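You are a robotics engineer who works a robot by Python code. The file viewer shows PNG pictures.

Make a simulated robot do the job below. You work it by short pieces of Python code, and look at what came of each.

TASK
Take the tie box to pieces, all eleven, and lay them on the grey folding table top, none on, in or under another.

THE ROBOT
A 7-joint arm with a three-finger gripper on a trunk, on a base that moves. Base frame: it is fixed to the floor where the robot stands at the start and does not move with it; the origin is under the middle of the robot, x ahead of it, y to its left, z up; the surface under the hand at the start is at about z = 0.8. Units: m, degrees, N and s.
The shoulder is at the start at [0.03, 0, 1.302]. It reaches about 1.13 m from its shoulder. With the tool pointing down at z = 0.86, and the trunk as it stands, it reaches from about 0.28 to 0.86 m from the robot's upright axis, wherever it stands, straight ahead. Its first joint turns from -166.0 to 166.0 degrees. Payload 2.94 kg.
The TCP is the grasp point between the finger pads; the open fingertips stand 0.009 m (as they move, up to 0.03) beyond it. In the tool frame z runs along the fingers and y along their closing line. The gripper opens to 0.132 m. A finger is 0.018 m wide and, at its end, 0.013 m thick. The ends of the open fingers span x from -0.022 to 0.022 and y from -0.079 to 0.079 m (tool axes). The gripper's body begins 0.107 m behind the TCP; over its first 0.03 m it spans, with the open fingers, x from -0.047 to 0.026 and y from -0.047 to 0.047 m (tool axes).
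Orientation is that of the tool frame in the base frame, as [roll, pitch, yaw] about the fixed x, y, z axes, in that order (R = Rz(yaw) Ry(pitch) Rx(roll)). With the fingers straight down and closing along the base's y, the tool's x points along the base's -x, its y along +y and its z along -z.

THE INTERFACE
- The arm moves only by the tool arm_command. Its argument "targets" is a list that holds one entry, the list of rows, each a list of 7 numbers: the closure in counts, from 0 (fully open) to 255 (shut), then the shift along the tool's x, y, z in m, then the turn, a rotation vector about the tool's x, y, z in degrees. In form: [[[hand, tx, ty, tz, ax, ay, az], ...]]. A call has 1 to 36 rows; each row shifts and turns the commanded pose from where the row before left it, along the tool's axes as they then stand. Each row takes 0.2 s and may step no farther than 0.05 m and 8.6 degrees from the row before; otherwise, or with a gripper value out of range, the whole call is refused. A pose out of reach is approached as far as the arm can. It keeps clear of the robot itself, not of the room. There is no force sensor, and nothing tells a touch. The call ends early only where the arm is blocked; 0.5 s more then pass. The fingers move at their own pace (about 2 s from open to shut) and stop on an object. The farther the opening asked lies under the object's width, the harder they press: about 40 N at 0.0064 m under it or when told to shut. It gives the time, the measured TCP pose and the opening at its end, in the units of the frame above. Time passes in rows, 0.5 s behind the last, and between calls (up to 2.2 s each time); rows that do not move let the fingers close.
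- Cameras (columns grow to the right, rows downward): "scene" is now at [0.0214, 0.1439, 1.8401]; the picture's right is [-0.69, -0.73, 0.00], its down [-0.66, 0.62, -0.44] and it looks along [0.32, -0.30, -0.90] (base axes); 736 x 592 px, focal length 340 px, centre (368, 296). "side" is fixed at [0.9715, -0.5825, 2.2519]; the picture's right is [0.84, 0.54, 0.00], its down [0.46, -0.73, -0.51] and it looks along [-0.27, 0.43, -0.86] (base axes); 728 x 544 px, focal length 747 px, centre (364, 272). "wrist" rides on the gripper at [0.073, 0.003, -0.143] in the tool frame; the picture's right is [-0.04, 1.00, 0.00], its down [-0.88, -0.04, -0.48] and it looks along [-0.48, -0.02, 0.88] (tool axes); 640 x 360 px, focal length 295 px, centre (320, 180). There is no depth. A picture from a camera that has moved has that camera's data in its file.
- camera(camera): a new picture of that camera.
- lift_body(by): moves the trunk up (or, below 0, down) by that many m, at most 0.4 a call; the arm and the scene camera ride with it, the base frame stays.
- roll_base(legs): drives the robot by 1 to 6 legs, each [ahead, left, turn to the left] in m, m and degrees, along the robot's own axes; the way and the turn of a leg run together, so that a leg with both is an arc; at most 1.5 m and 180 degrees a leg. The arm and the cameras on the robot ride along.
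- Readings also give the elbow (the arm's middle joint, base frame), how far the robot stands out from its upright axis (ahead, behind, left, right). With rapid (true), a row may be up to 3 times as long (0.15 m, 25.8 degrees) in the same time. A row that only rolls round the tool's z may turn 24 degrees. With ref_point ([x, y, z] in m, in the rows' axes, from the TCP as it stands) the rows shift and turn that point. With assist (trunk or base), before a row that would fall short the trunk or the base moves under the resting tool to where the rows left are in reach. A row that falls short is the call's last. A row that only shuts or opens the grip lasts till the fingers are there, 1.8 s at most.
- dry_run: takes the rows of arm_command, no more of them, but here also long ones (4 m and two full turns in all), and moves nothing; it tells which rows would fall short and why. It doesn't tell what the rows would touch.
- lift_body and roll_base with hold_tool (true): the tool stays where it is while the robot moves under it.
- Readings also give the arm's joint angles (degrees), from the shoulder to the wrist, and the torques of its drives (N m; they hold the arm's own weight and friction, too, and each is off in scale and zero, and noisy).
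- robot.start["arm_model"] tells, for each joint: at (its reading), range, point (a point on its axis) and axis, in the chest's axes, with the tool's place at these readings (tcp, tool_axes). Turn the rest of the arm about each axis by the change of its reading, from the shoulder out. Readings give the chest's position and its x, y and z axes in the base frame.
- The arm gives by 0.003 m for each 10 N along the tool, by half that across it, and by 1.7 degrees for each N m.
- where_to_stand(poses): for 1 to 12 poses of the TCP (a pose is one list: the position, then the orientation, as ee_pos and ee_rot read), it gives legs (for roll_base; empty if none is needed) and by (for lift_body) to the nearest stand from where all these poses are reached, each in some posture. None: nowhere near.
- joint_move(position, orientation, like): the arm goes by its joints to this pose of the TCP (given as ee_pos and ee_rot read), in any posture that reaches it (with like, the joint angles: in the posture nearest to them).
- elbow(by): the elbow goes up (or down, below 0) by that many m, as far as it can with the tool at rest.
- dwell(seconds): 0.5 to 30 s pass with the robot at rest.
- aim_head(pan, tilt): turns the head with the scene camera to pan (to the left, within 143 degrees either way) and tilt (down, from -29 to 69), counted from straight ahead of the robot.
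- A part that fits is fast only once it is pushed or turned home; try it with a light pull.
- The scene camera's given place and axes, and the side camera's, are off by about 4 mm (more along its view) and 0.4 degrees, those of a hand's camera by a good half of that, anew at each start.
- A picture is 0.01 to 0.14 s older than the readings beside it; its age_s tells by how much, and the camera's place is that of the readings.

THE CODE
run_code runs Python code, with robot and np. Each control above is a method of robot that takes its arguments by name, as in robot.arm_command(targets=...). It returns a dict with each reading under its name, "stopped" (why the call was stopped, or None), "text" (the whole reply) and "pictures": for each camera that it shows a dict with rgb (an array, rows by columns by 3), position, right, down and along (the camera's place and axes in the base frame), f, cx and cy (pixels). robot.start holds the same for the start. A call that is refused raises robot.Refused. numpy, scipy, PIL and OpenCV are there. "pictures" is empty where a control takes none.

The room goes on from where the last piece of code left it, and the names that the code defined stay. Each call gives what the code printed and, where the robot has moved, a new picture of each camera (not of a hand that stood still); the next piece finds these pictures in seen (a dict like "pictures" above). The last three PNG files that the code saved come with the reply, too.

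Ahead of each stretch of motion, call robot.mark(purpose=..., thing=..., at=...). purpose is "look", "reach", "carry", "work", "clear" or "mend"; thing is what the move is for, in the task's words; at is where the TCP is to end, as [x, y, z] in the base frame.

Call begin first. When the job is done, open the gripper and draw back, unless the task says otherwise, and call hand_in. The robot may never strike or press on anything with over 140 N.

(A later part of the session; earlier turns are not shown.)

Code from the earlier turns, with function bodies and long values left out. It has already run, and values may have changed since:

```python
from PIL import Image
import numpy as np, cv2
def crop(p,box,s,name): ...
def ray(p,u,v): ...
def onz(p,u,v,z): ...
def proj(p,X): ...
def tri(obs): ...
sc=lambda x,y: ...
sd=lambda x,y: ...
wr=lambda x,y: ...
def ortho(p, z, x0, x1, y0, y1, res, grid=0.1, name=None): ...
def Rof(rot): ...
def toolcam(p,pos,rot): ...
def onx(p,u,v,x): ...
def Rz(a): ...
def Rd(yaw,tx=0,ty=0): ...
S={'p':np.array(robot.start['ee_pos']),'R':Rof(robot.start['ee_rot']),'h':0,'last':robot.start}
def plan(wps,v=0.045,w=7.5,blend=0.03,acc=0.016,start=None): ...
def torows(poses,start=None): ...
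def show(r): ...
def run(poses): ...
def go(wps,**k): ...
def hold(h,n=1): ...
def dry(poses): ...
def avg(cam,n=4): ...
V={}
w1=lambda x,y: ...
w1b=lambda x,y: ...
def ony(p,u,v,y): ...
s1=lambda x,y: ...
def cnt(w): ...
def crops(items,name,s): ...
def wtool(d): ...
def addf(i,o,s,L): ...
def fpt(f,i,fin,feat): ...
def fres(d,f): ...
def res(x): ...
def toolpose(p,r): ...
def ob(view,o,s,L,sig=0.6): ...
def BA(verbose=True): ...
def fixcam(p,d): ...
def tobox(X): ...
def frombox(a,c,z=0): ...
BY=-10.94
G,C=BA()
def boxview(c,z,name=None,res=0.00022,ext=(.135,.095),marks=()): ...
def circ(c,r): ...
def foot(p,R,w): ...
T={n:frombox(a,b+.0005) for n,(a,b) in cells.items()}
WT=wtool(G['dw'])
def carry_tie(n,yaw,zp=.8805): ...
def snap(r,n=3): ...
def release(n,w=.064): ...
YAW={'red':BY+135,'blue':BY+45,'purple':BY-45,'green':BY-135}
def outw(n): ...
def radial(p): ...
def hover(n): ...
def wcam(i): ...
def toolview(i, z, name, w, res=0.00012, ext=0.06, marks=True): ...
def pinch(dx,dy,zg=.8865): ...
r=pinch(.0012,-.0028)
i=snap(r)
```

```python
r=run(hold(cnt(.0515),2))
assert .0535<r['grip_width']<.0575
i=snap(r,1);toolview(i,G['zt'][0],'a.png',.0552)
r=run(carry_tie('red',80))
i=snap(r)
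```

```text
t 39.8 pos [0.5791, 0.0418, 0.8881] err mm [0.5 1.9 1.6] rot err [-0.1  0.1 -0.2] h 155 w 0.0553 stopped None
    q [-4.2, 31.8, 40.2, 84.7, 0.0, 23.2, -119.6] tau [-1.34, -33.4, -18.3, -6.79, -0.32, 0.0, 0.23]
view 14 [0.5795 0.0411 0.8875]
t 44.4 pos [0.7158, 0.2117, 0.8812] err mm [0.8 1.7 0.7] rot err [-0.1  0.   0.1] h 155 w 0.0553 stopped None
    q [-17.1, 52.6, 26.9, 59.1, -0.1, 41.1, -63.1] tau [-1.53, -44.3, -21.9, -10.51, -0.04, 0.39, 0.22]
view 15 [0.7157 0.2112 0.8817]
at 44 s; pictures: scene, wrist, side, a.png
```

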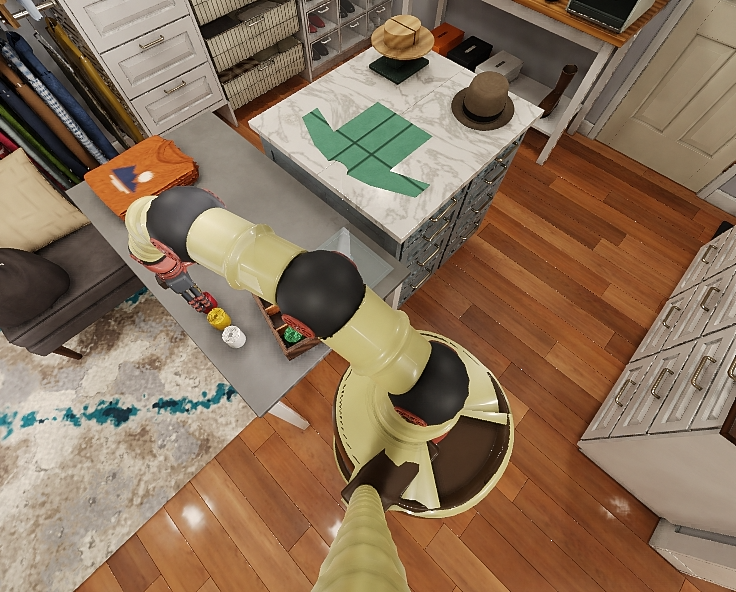

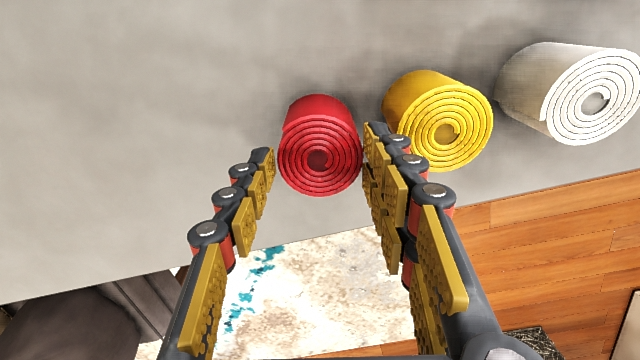

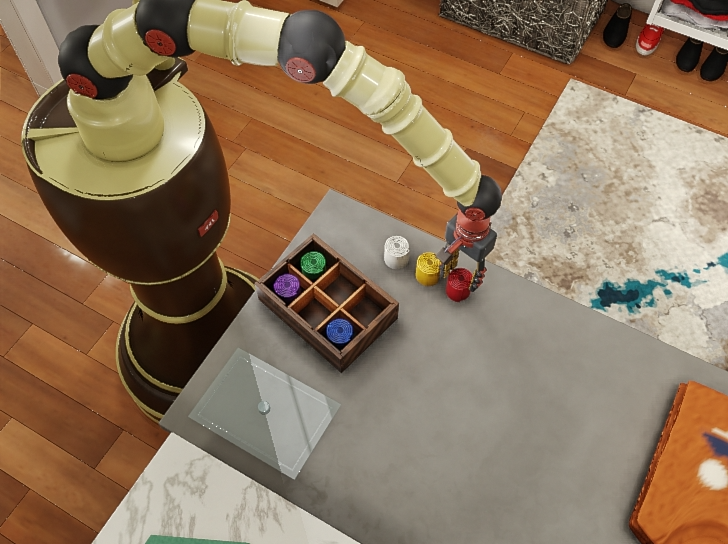

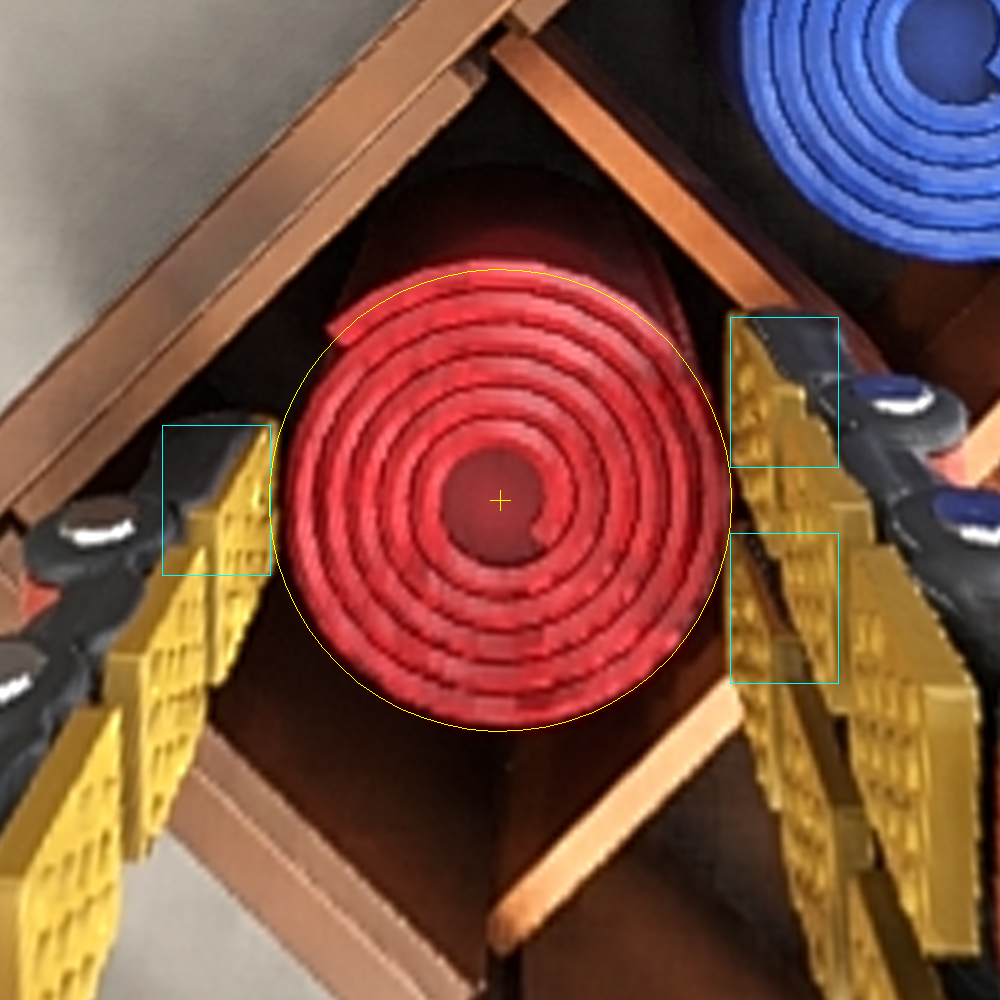

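```python
def radial(p):
    r=np.hypot(p[0],p[1]);return np.array([p[0],p[1],0])/r*.0006
release('red tie',.063)
r=hover('blue');i=snap(r)
toolview(i,G['zt'][0],'a.png',.060);toolview(i,G['box'][6],'b.png',.060);
```

```text
t 45.4 pos [0.7157, 0.2106, 0.8813] err mm [0.7 0.6 0.8] rot err [-0.2  0.1 -0.3] h 133 w 0.0639 stopped None
    q [-17.0, 52.6, 26.9, 59.1, -0.1, 41.2, -62.6] tau [-0.89, -44.18, -21.56, -10.47, -0.11, 0.32, 0.16]
t 49.3 pos [0.5625, -0.0335, 0.8974] err mm [ 0.2 -1.   1.4] rot err [-0.3  0.1 -0.3] h 139 w 0.0596 stopped None
    q [3.4, 28.7, 41.3, 87.4, -0.7, 22.3, -36.6] tau [-1.45, -32.95, -18.7, -7.02, -0.22, 0.33, 0.23]
view 16 [ 0.5625 -0.0332  0.8979]
at 49 s; pictures: scene, wrist, side, a.png, b.png
```

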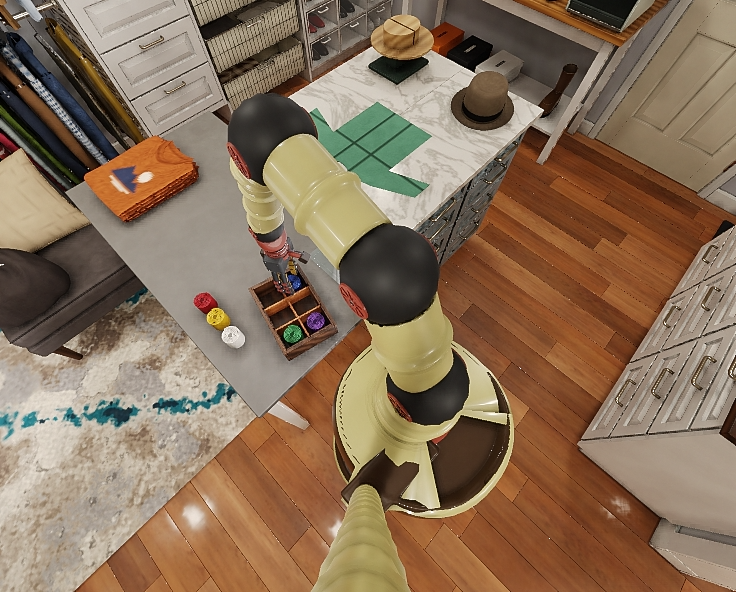

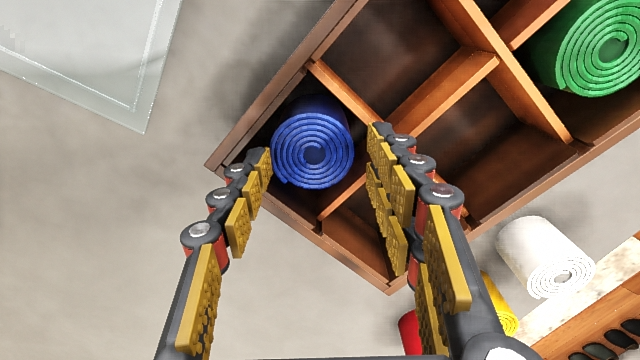

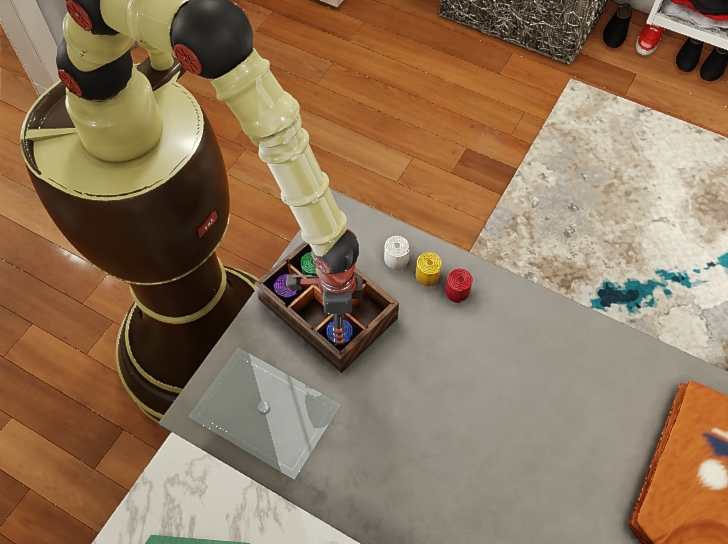

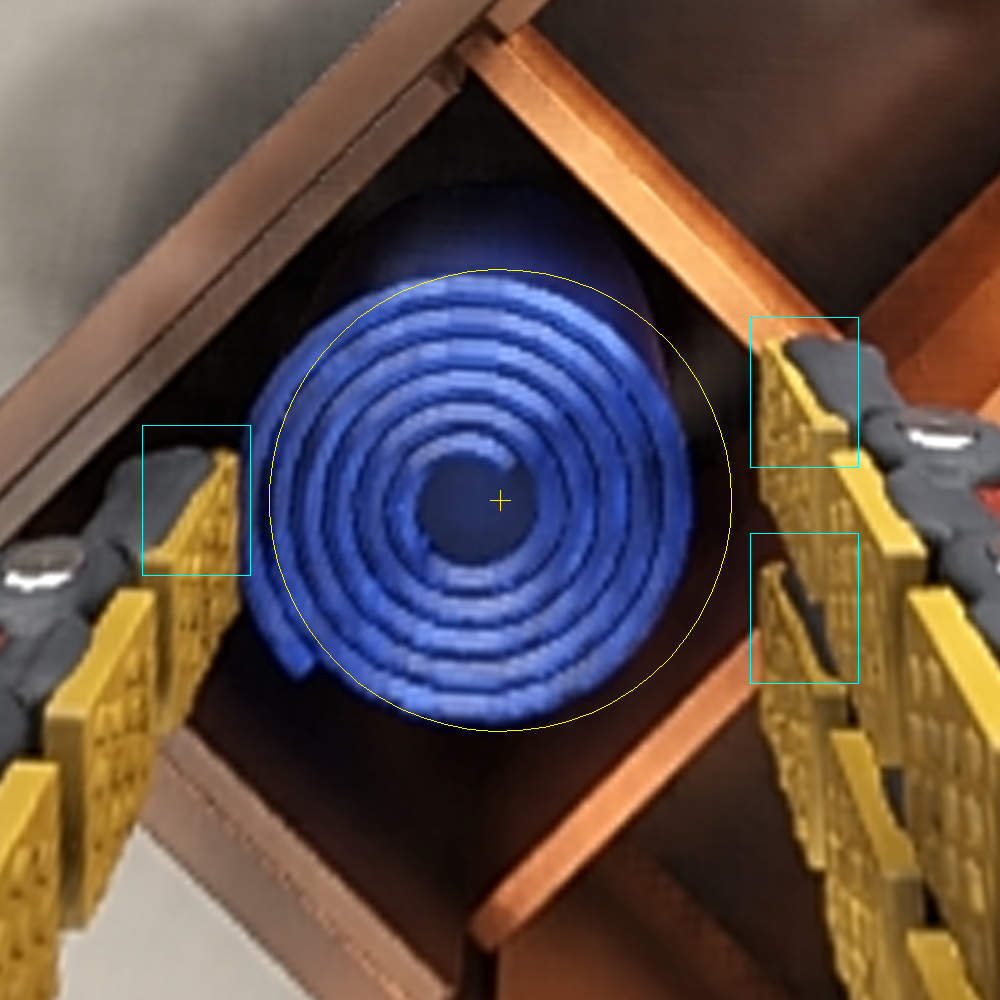

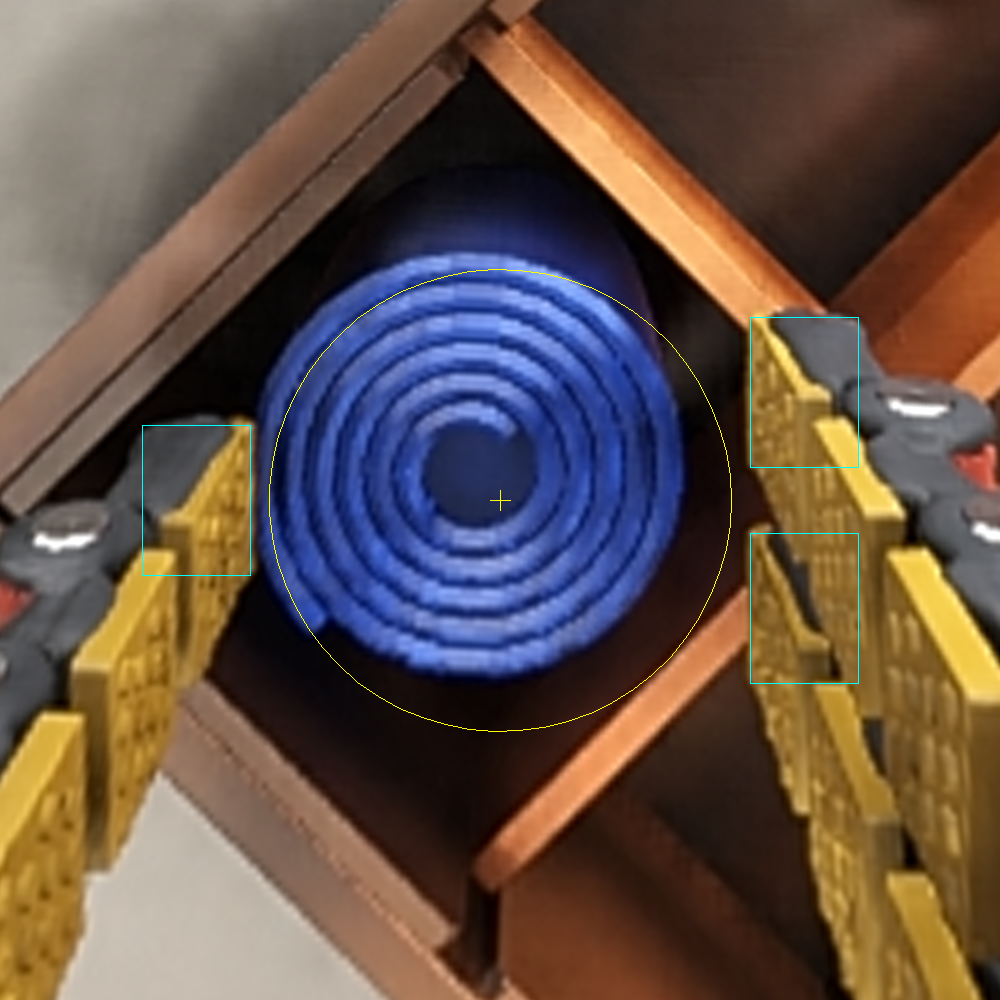

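```python
r=pinch(-.0008,-.0031,.8858);i=snap(r,1)
toolview(i,G['zt'][0],'a.png',.060)
pz=toolpose(V['w%d'%i],r)[0][2]
assert pz<.8885
r=run(hold(cnt(.0515),2))
assert .0535<r['grip_width']<.0575
ps=carry_tie('blue',0)
d=robot.dry_run(targets=[torows(ps)]);print(d['text'])
assert 'every row is in reach' in d['text']
r=run(ps);i=snap(r)
```

```text
t 50.4 pos [0.5653, -0.0336, 0.8872] err mm [0.6 1.  1.4] rot err [-0.2 -0.  -0.3] h 139 w 0.0596 stopped None
    q [3.6, 30.2, 41.5, 86.4, -0.5, 21.8, -37.0] tau [-0.58, -32.99, -17.3, -5.57, -0.02, 0.31, 0.22]
view 17 [ 0.5654 -0.033   0.887 ]
t 51.5 pos [0.5652, -0.0338, 0.8874] err mm [0.5 0.8 1.6] rot err [-0.1  0.4 -0.1] h 155 w 0.055 stopped None
    q [3.7, 30.4, 41.3, 86.2, 0.0, 22.2, -37.7] tau [-0.54, -31.54, -17.1, -5.95, -0.32, -0.13, 0.23]
every row is in reach
t 56.7 pos [0.7947, 0.2098, 0.8817] err mm [-0.3 -0.2  1.2] rot err [-0.4 -0.2 -0.2] h 155 w 0.055 stopped None
    q [-15.5, 66.2, 17.9, 43.3, -0.5, 52.1, 15.9] tau [-0.73, -48.82, -22.92, -11.85, -0.09, 0.3, 0.22]
view 18 [0.7947 0.2107 0.8816]
at 57 s; pictures: scene, wrist, side, a.png
```

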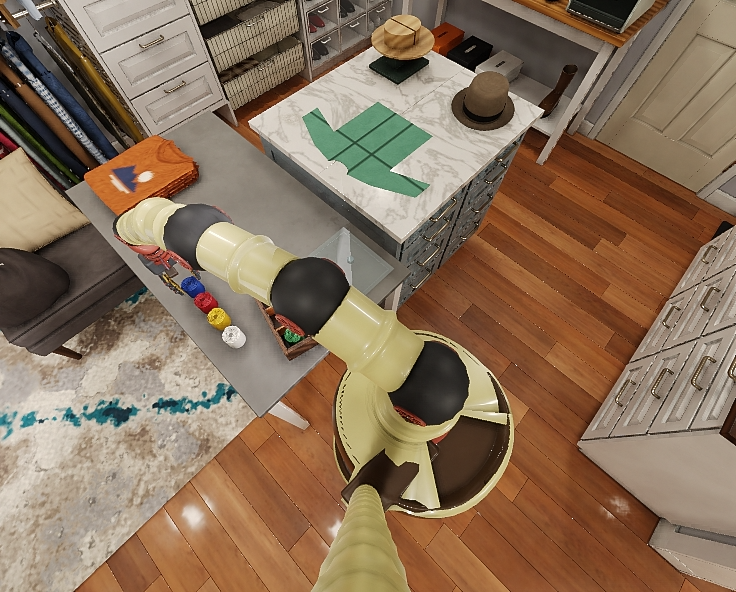

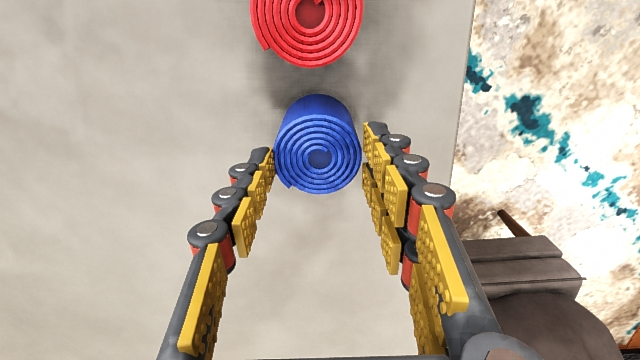

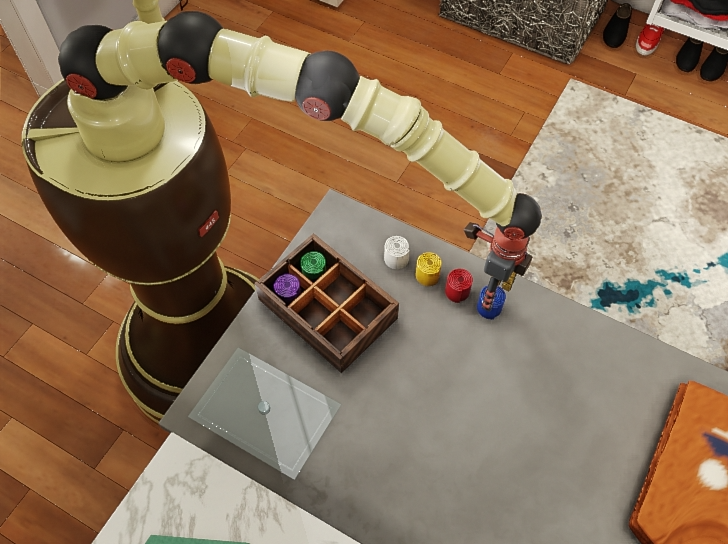

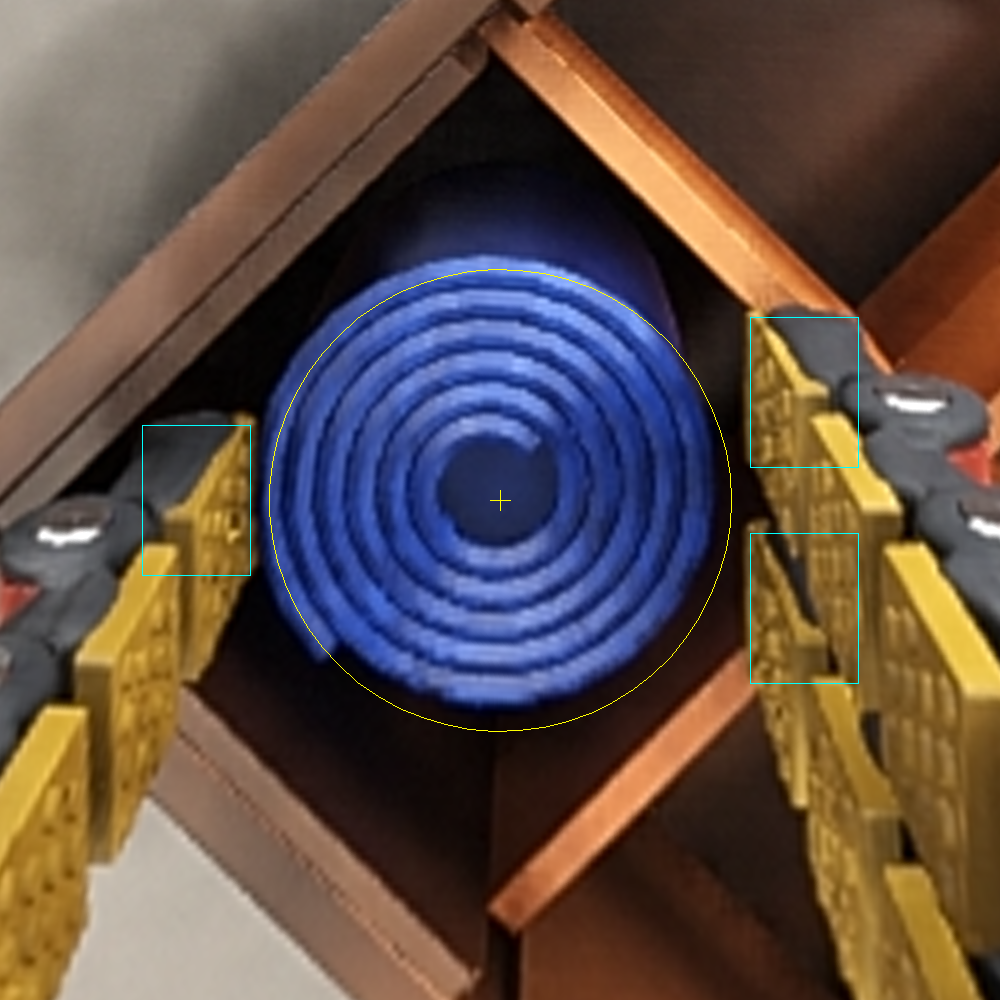

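```python
release('blue tie',.063)
n='purple';y=T[n]-.004*outw(n);p=S['p']
dry(plan([([p[0],p[1],.935],None,None),([y[0],y[1],.935],Rd(YAW[n]),cnt(.060)),([y[0],y[1],.896],None,None,.015)],v=.04,acc=.012,blend=.018,w=8))
r=hover('purple');i=snap(r)
toolview(i,G['zt'][0],'a.png',.060);toolview(i,G['box'][6],'b.png',.060);
```

```text
t 57.7 pos [0.7945, 0.2098, 0.8819] err mm [-0.5 -0.2  1.4] rot err [-0.4 -0.1 -0.2] h 133 w 0.0635 stopped None
    q [-15.5, 66.2, 17.8, 43.2, -0.5, 52.3, 15.9] tau [-0.66, -48.92, -23.02, -11.73, 0.0, 0.17, 0.23]
every row is in reach
t 62.5 pos [0.4116, -0.0019, 0.8974] err mm [-1.2  1.4  1.4] rot err [-0.2 -0.  -0.2] h 139 w 0.0604 stopped None
    q [0.3, 14.7, 51.4, 105.9, -1.1, 7.7, 56.9] tau [-0.38, -24.14, -15.46, -3.65, -0.19, -0.04, 0.15]
view 19 [ 0.4122 -0.002   0.8967]
at 62 s; pictures: scene, wrist, side, a.png, b.png
```

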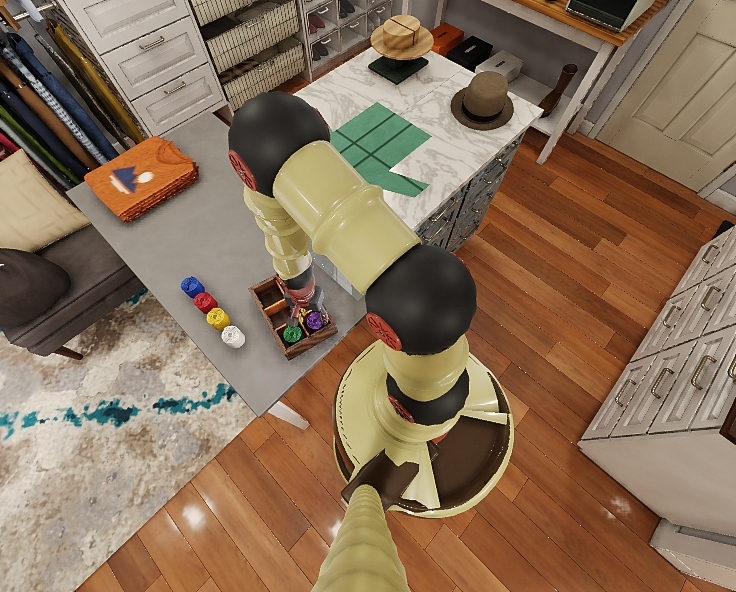

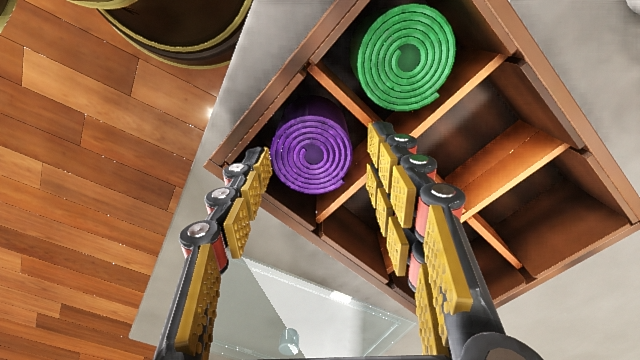

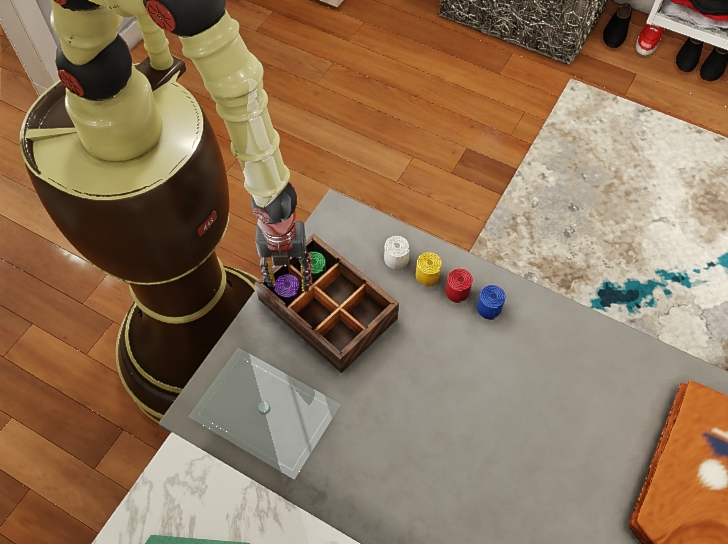

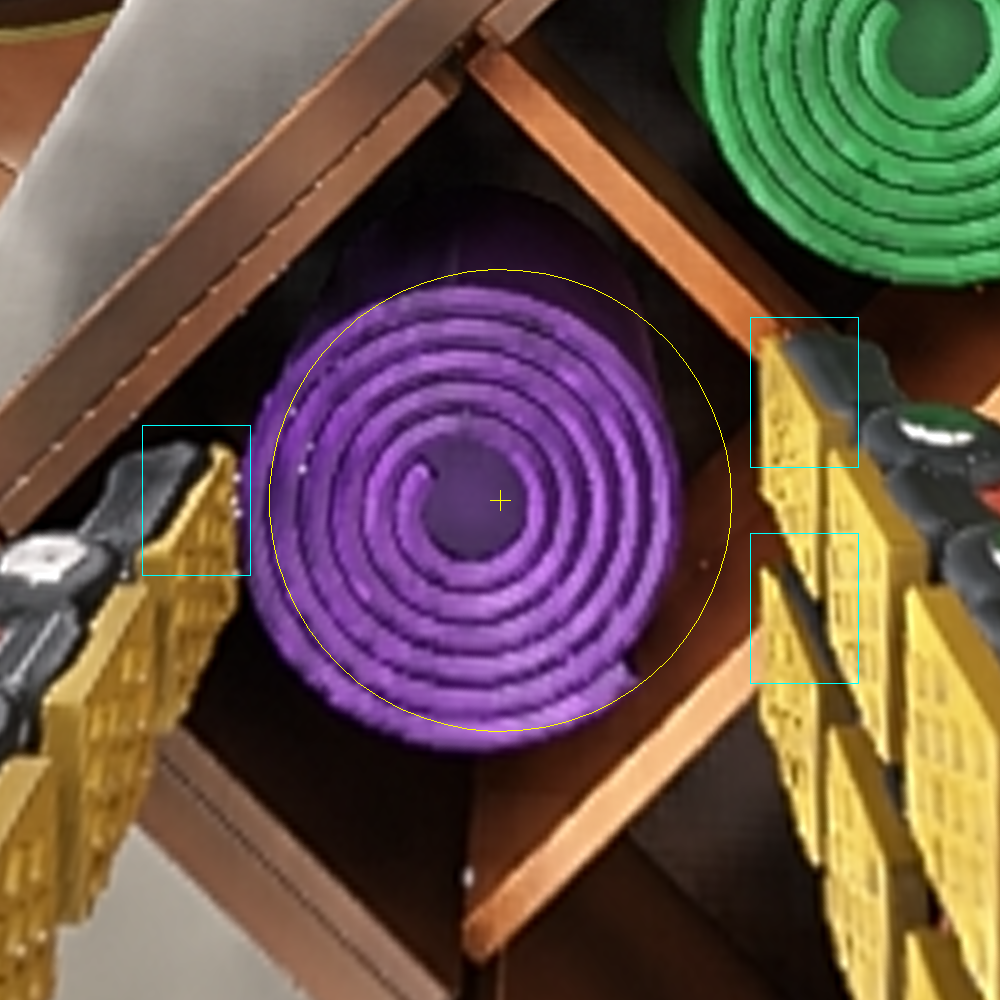

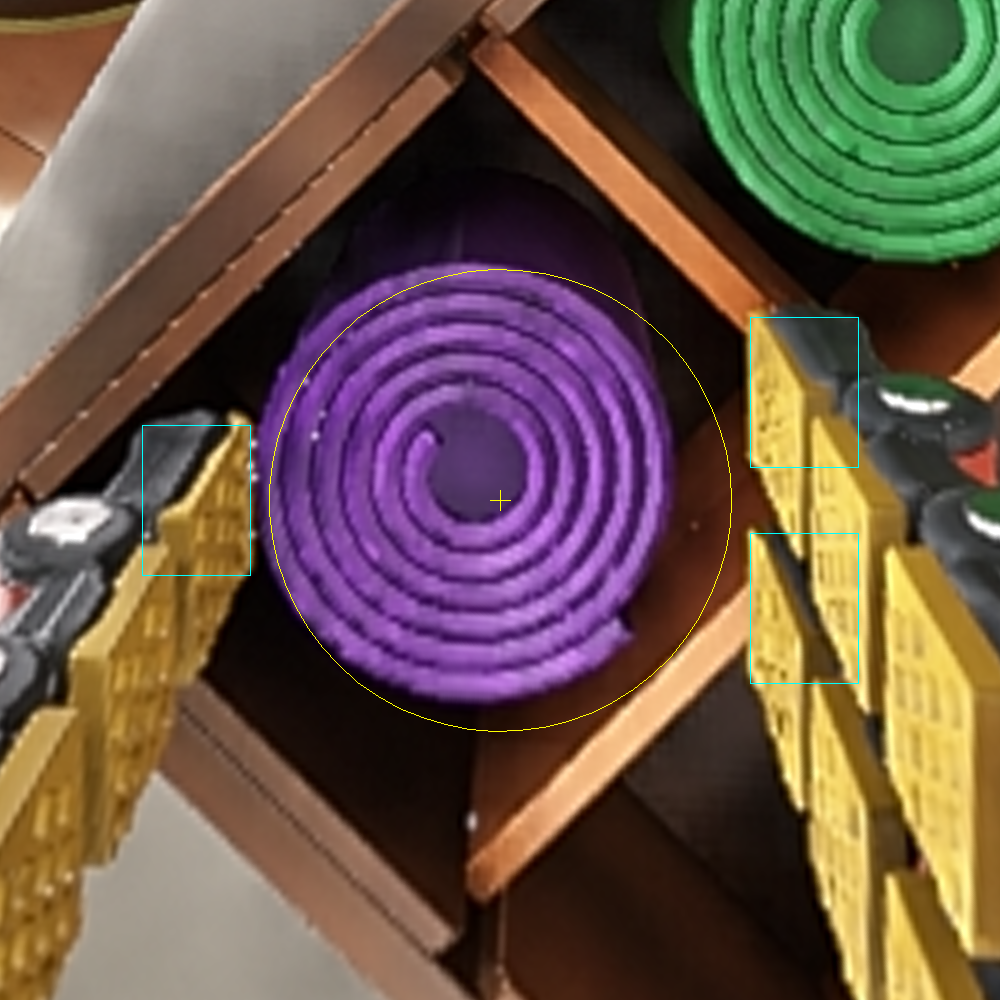

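```python
r=pinch(-.0011,-.0031,.8862);i=snap(r,1)
toolview(i,G['zt'][0],'a.png',.060)
pz=toolpose(V['w%d'%i],r)[0][2]
assert pz<.8885
r=run(hold(cnt(.0515),2))
assert .0535<r['grip_width']<.0575
r=run(carry_tie('purple',-105));i=snap(r)
```

```text
t 63.4 pos [0.4105, -0.0039, 0.887] err mm [-0.4  2.1  0.8] rot err [-0.2 -0.  -0.1] h 139 w 0.0604 stopped None
    q [0.6, 15.9, 52.0, 105.0, -1.3, 6.8, 56.6] tau [-0.71, -25.92, -15.79, -3.36, -0.26, 0.02, 0.25]
view 20 [ 0.4114 -0.0042  0.8869]
t 64.6 pos [0.4107, -0.0035, 0.8875] err mm [-0.2  2.5  1.3] rot err [-0.3 -0.1 -0.2] h 155 w 0.0551 stopped None
    q [0.5, 15.8, 52.1, 105.0, -2.2, 6.8, 57.8] tau [-1.37, -24.23, -14.66, -2.88, -0.12, 0.19, 0.19]
t 68.7 pos [0.4766, 0.2112, 0.882] err mm [1.6 1.2 1.5] rot err [-0.2  0.1  0.2] h 155 w 0.0551 stopped None
    q [-25.1, 26.1, 45.1, 91.2, 0.1, 17.3, 129.8] tau [-0.43, -32.51, -17.96, -5.65, -0.11, 0.03, 0.2]
view 21 [0.4772 0.21   0.8827]
at 69 s; pictures: scene, wrist, side, a.png
```

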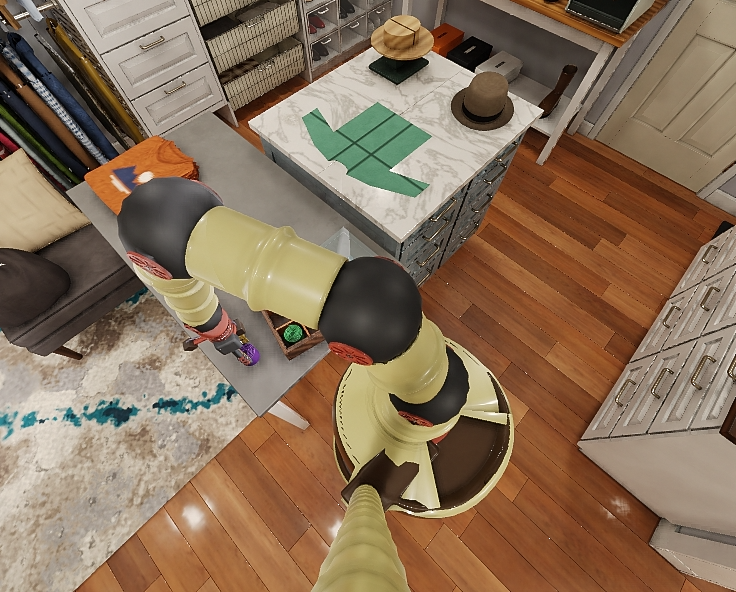

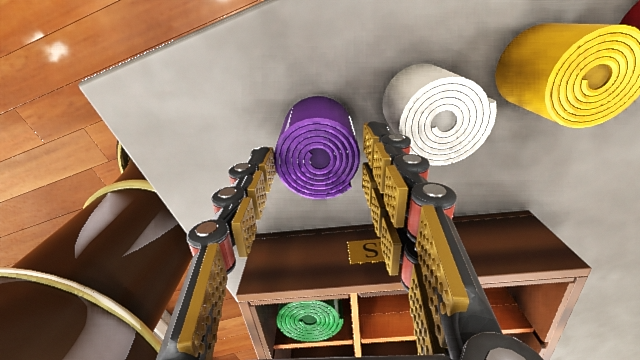

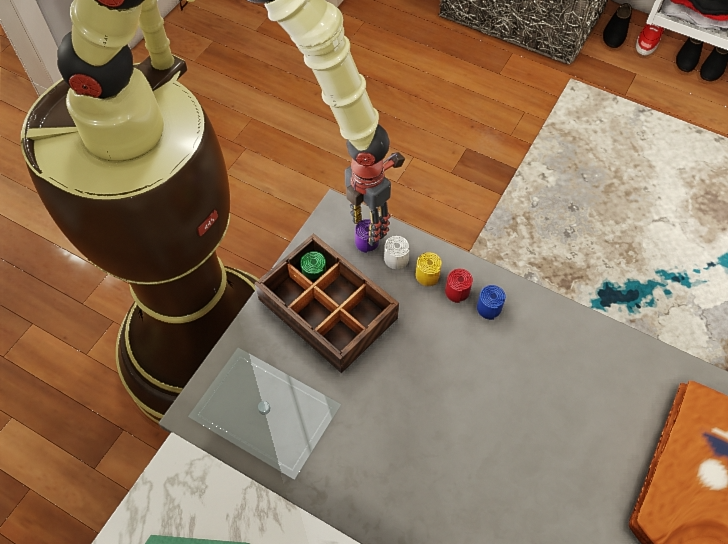

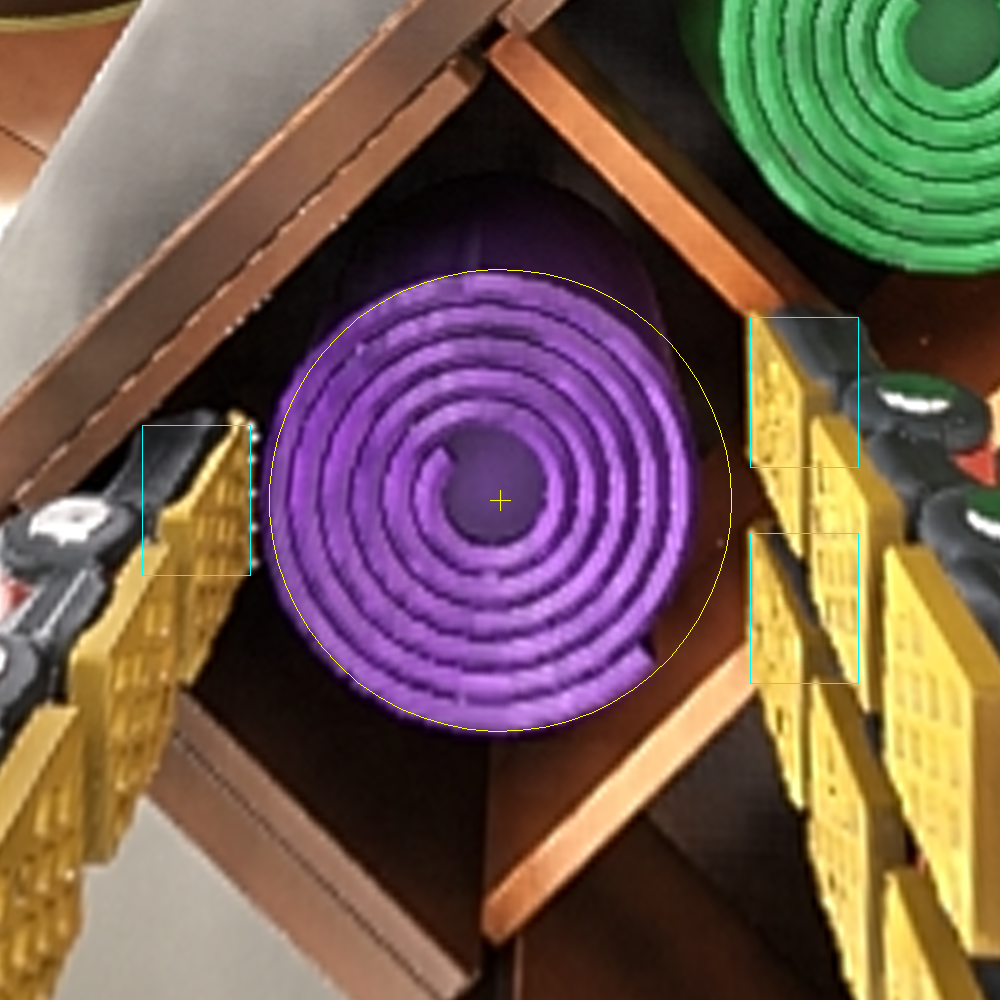

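```python
release('purple tie',.063)
r=hover('green');i=snap(r)
toolview(i,G['zt'][0],'a.png',.060);toolview(i,G['box'][6],'b.png',.060);
crop(V['w21'],(220,190,600,360),3,'c.png')
```

```text
t 69.7 pos [0.4767, 0.2112, 0.8825] err mm [1.7 1.2 2. ] rot err [-0.2  0.1 -0.3] h 133 w 0.0622 stopped None
    q [-25.1, 26.1, 45.0, 91.2, 0.0, 17.5, 130.4] tau [-1.22, -30.96, -17.67, -5.73, -0.22, 0.17, 0.2]
t 72.4 pos [0.4278, 0.0704, 0.8956] err mm [ 0.9  1.9 -0.4] rot err [-0.1 -0.1  0. ] h 139 w 0.0601 stopped None
    q [-10.2, 16.5, 50.3, 103.2, -1.1, 9.7, 157.2] tau [-0.54, -26.38, -16.1, -3.63, -0.01, -0.05, 0.18]
view 22 [0.4286 0.0696 0.8953]
at 72 s; pictures: scene, wrist, side, a.png, b.png, c.png
```

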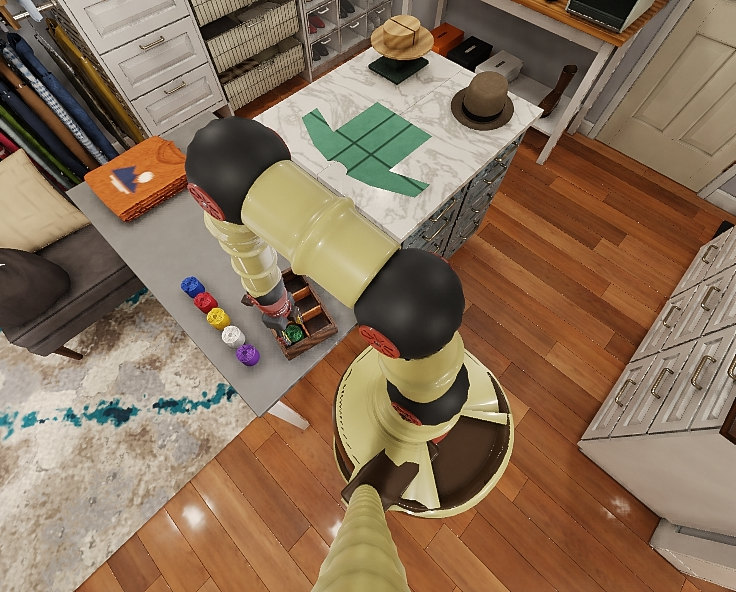

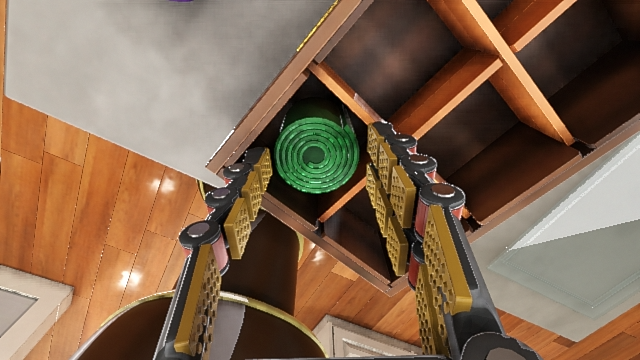

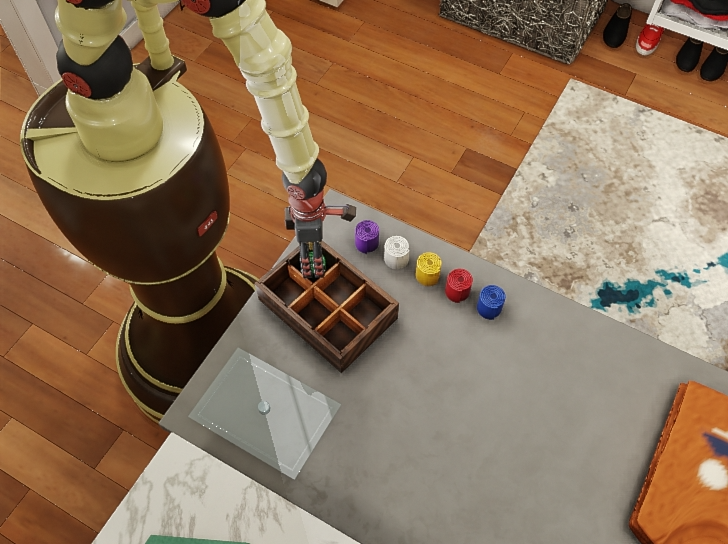

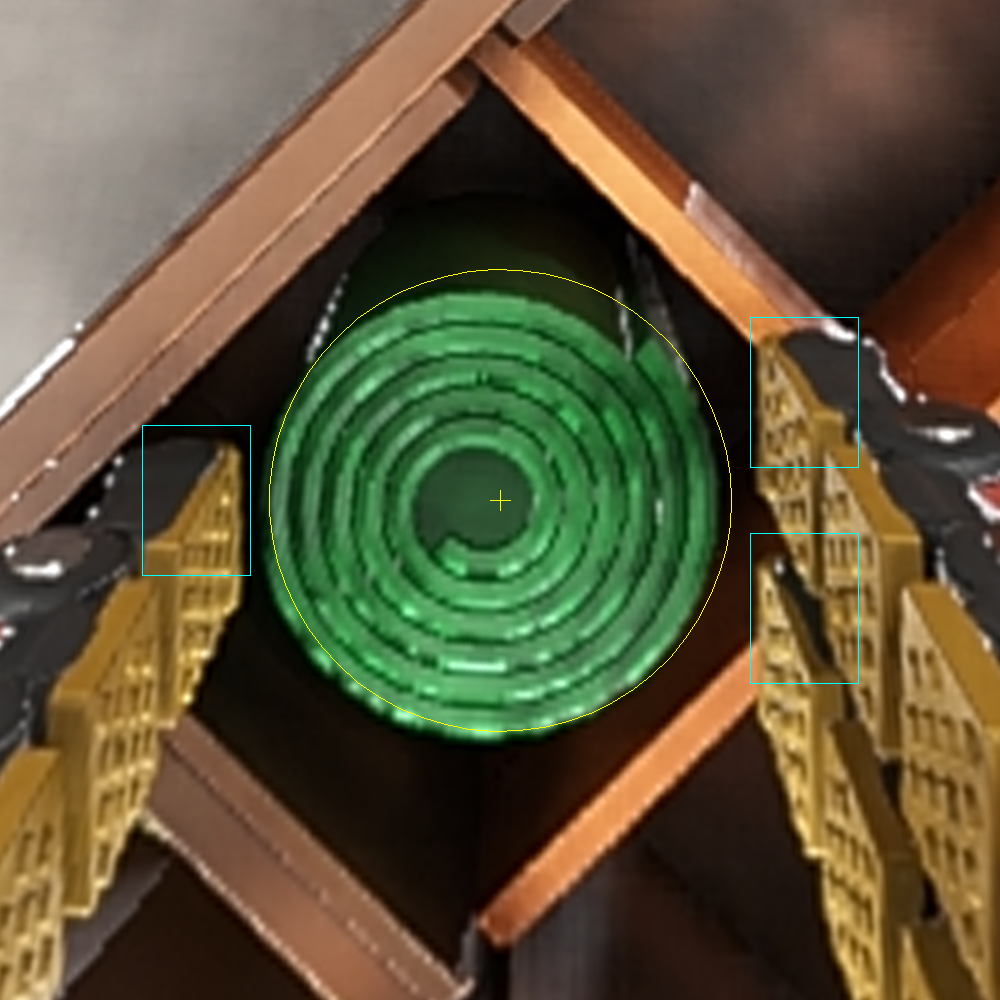

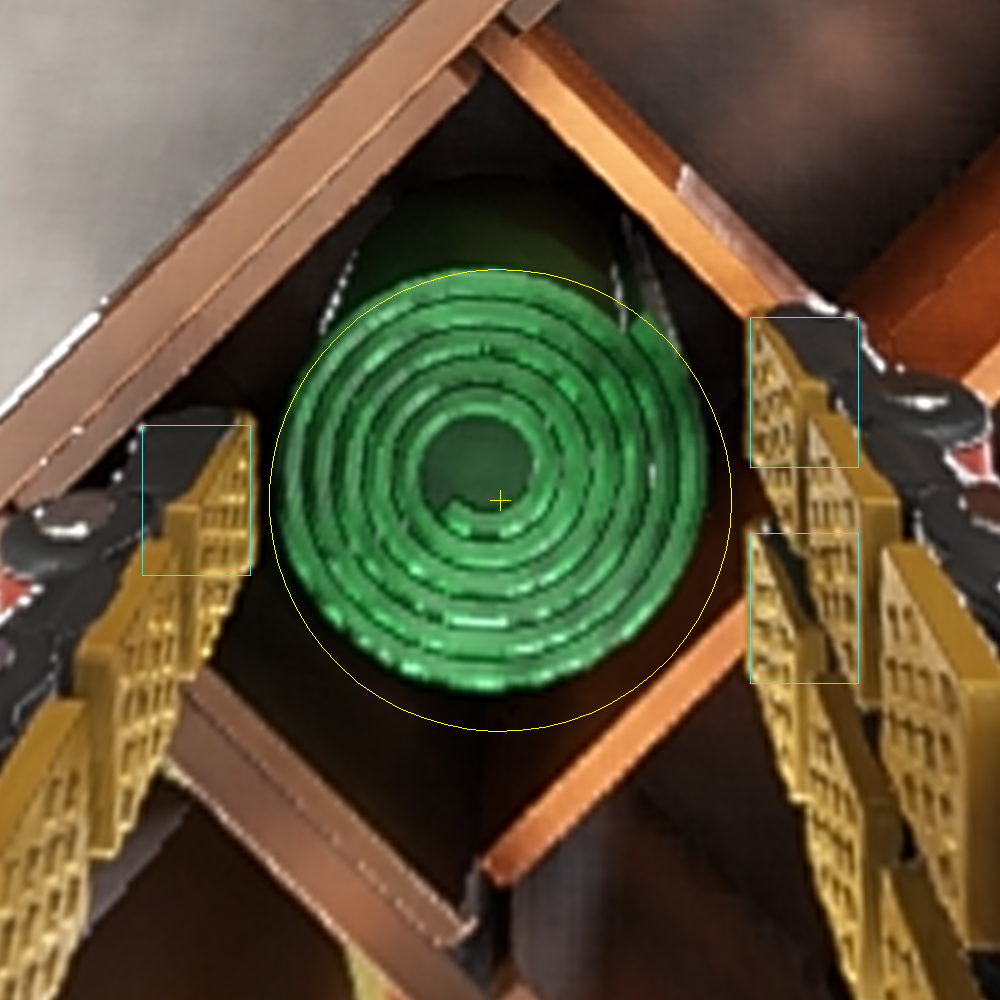

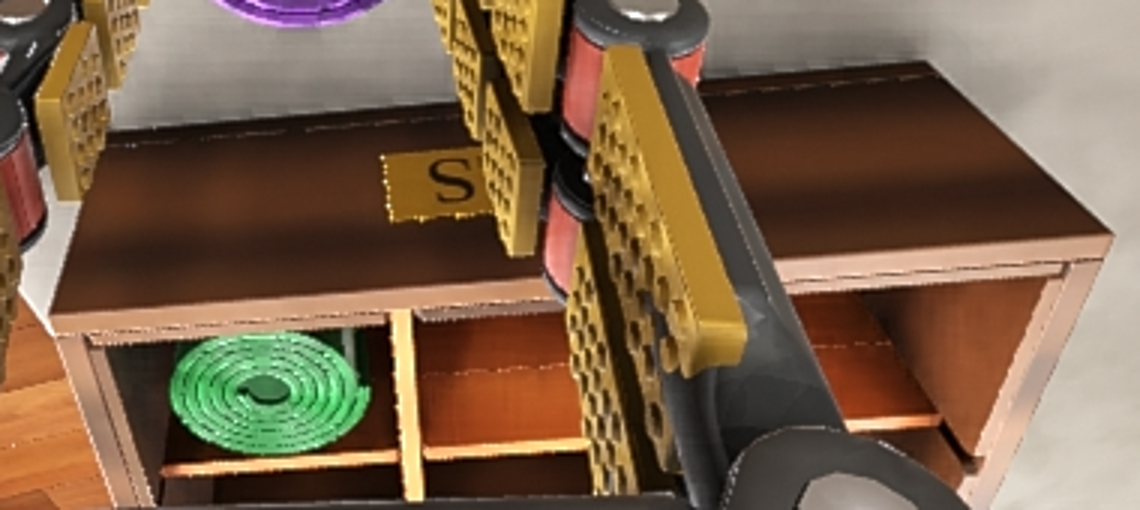

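```python
r=pinch(-.001,-.0015,.887);i=snap(r,1)
toolview(i,G['zt'][0],'a.png',.060)
pz=toolpose(V['w%d'%i],r)[0][2]
assert pz<.8885
r=run(hold(cnt(.0515),2))
assert .0535<r['grip_width']<.0575
r=run(carry_tie('green',-115));i=snap(r)
V['s5']=avg('side',6);crop(V['s5'],(250,225,405,380),8,'b.png')
```

```text
t 73.3 pos [0.4242, 0.0715, 0.8863] err mm [-1.   2.3 -0.7] rot err [-0.1 -0.2  0.1] h 139 w 0.0601 stopped None
    q [-10.3, 17.5, 50.9, 102.7, -1.2, 8.6, 157.4] tau [-1.26, -26.21, -15.79, -3.93, -0.2, 0.0, 0.3]
view 23 [0.4255 0.0711 0.8867]
t 74.6 pos [0.4238, 0.0718, 0.8866] err mm [-1.4  2.6 -0.4] rot err [-0.3 -0.2 -0.2] h 155 w 0.0553 stopped None
    q [-10.5, 17.4, 50.9, 102.6, -2.5, 8.7, 158.9] tau [-0.93, -25.03, -15.67, -3.83, -0.15, -0.01, 0.27]
t 78.2 pos [0.3966, 0.2126, 0.8807] err mm [1.6 2.6 0.2] rot err [-0.2 -0.1  0.1] h 155 w 0.0553 stopped None
    q [-30.2, 20.0, 49.8, 99.5, -1.2, 10.2, 146.3] tau [-0.57, -28.24, -16.28, -4.04, -0.24, 0.03, 0.21]
view 24 [0.397  0.2119 0.8806]
at 78 s; pictures: scene, wrist, side, a.png, b.png
```

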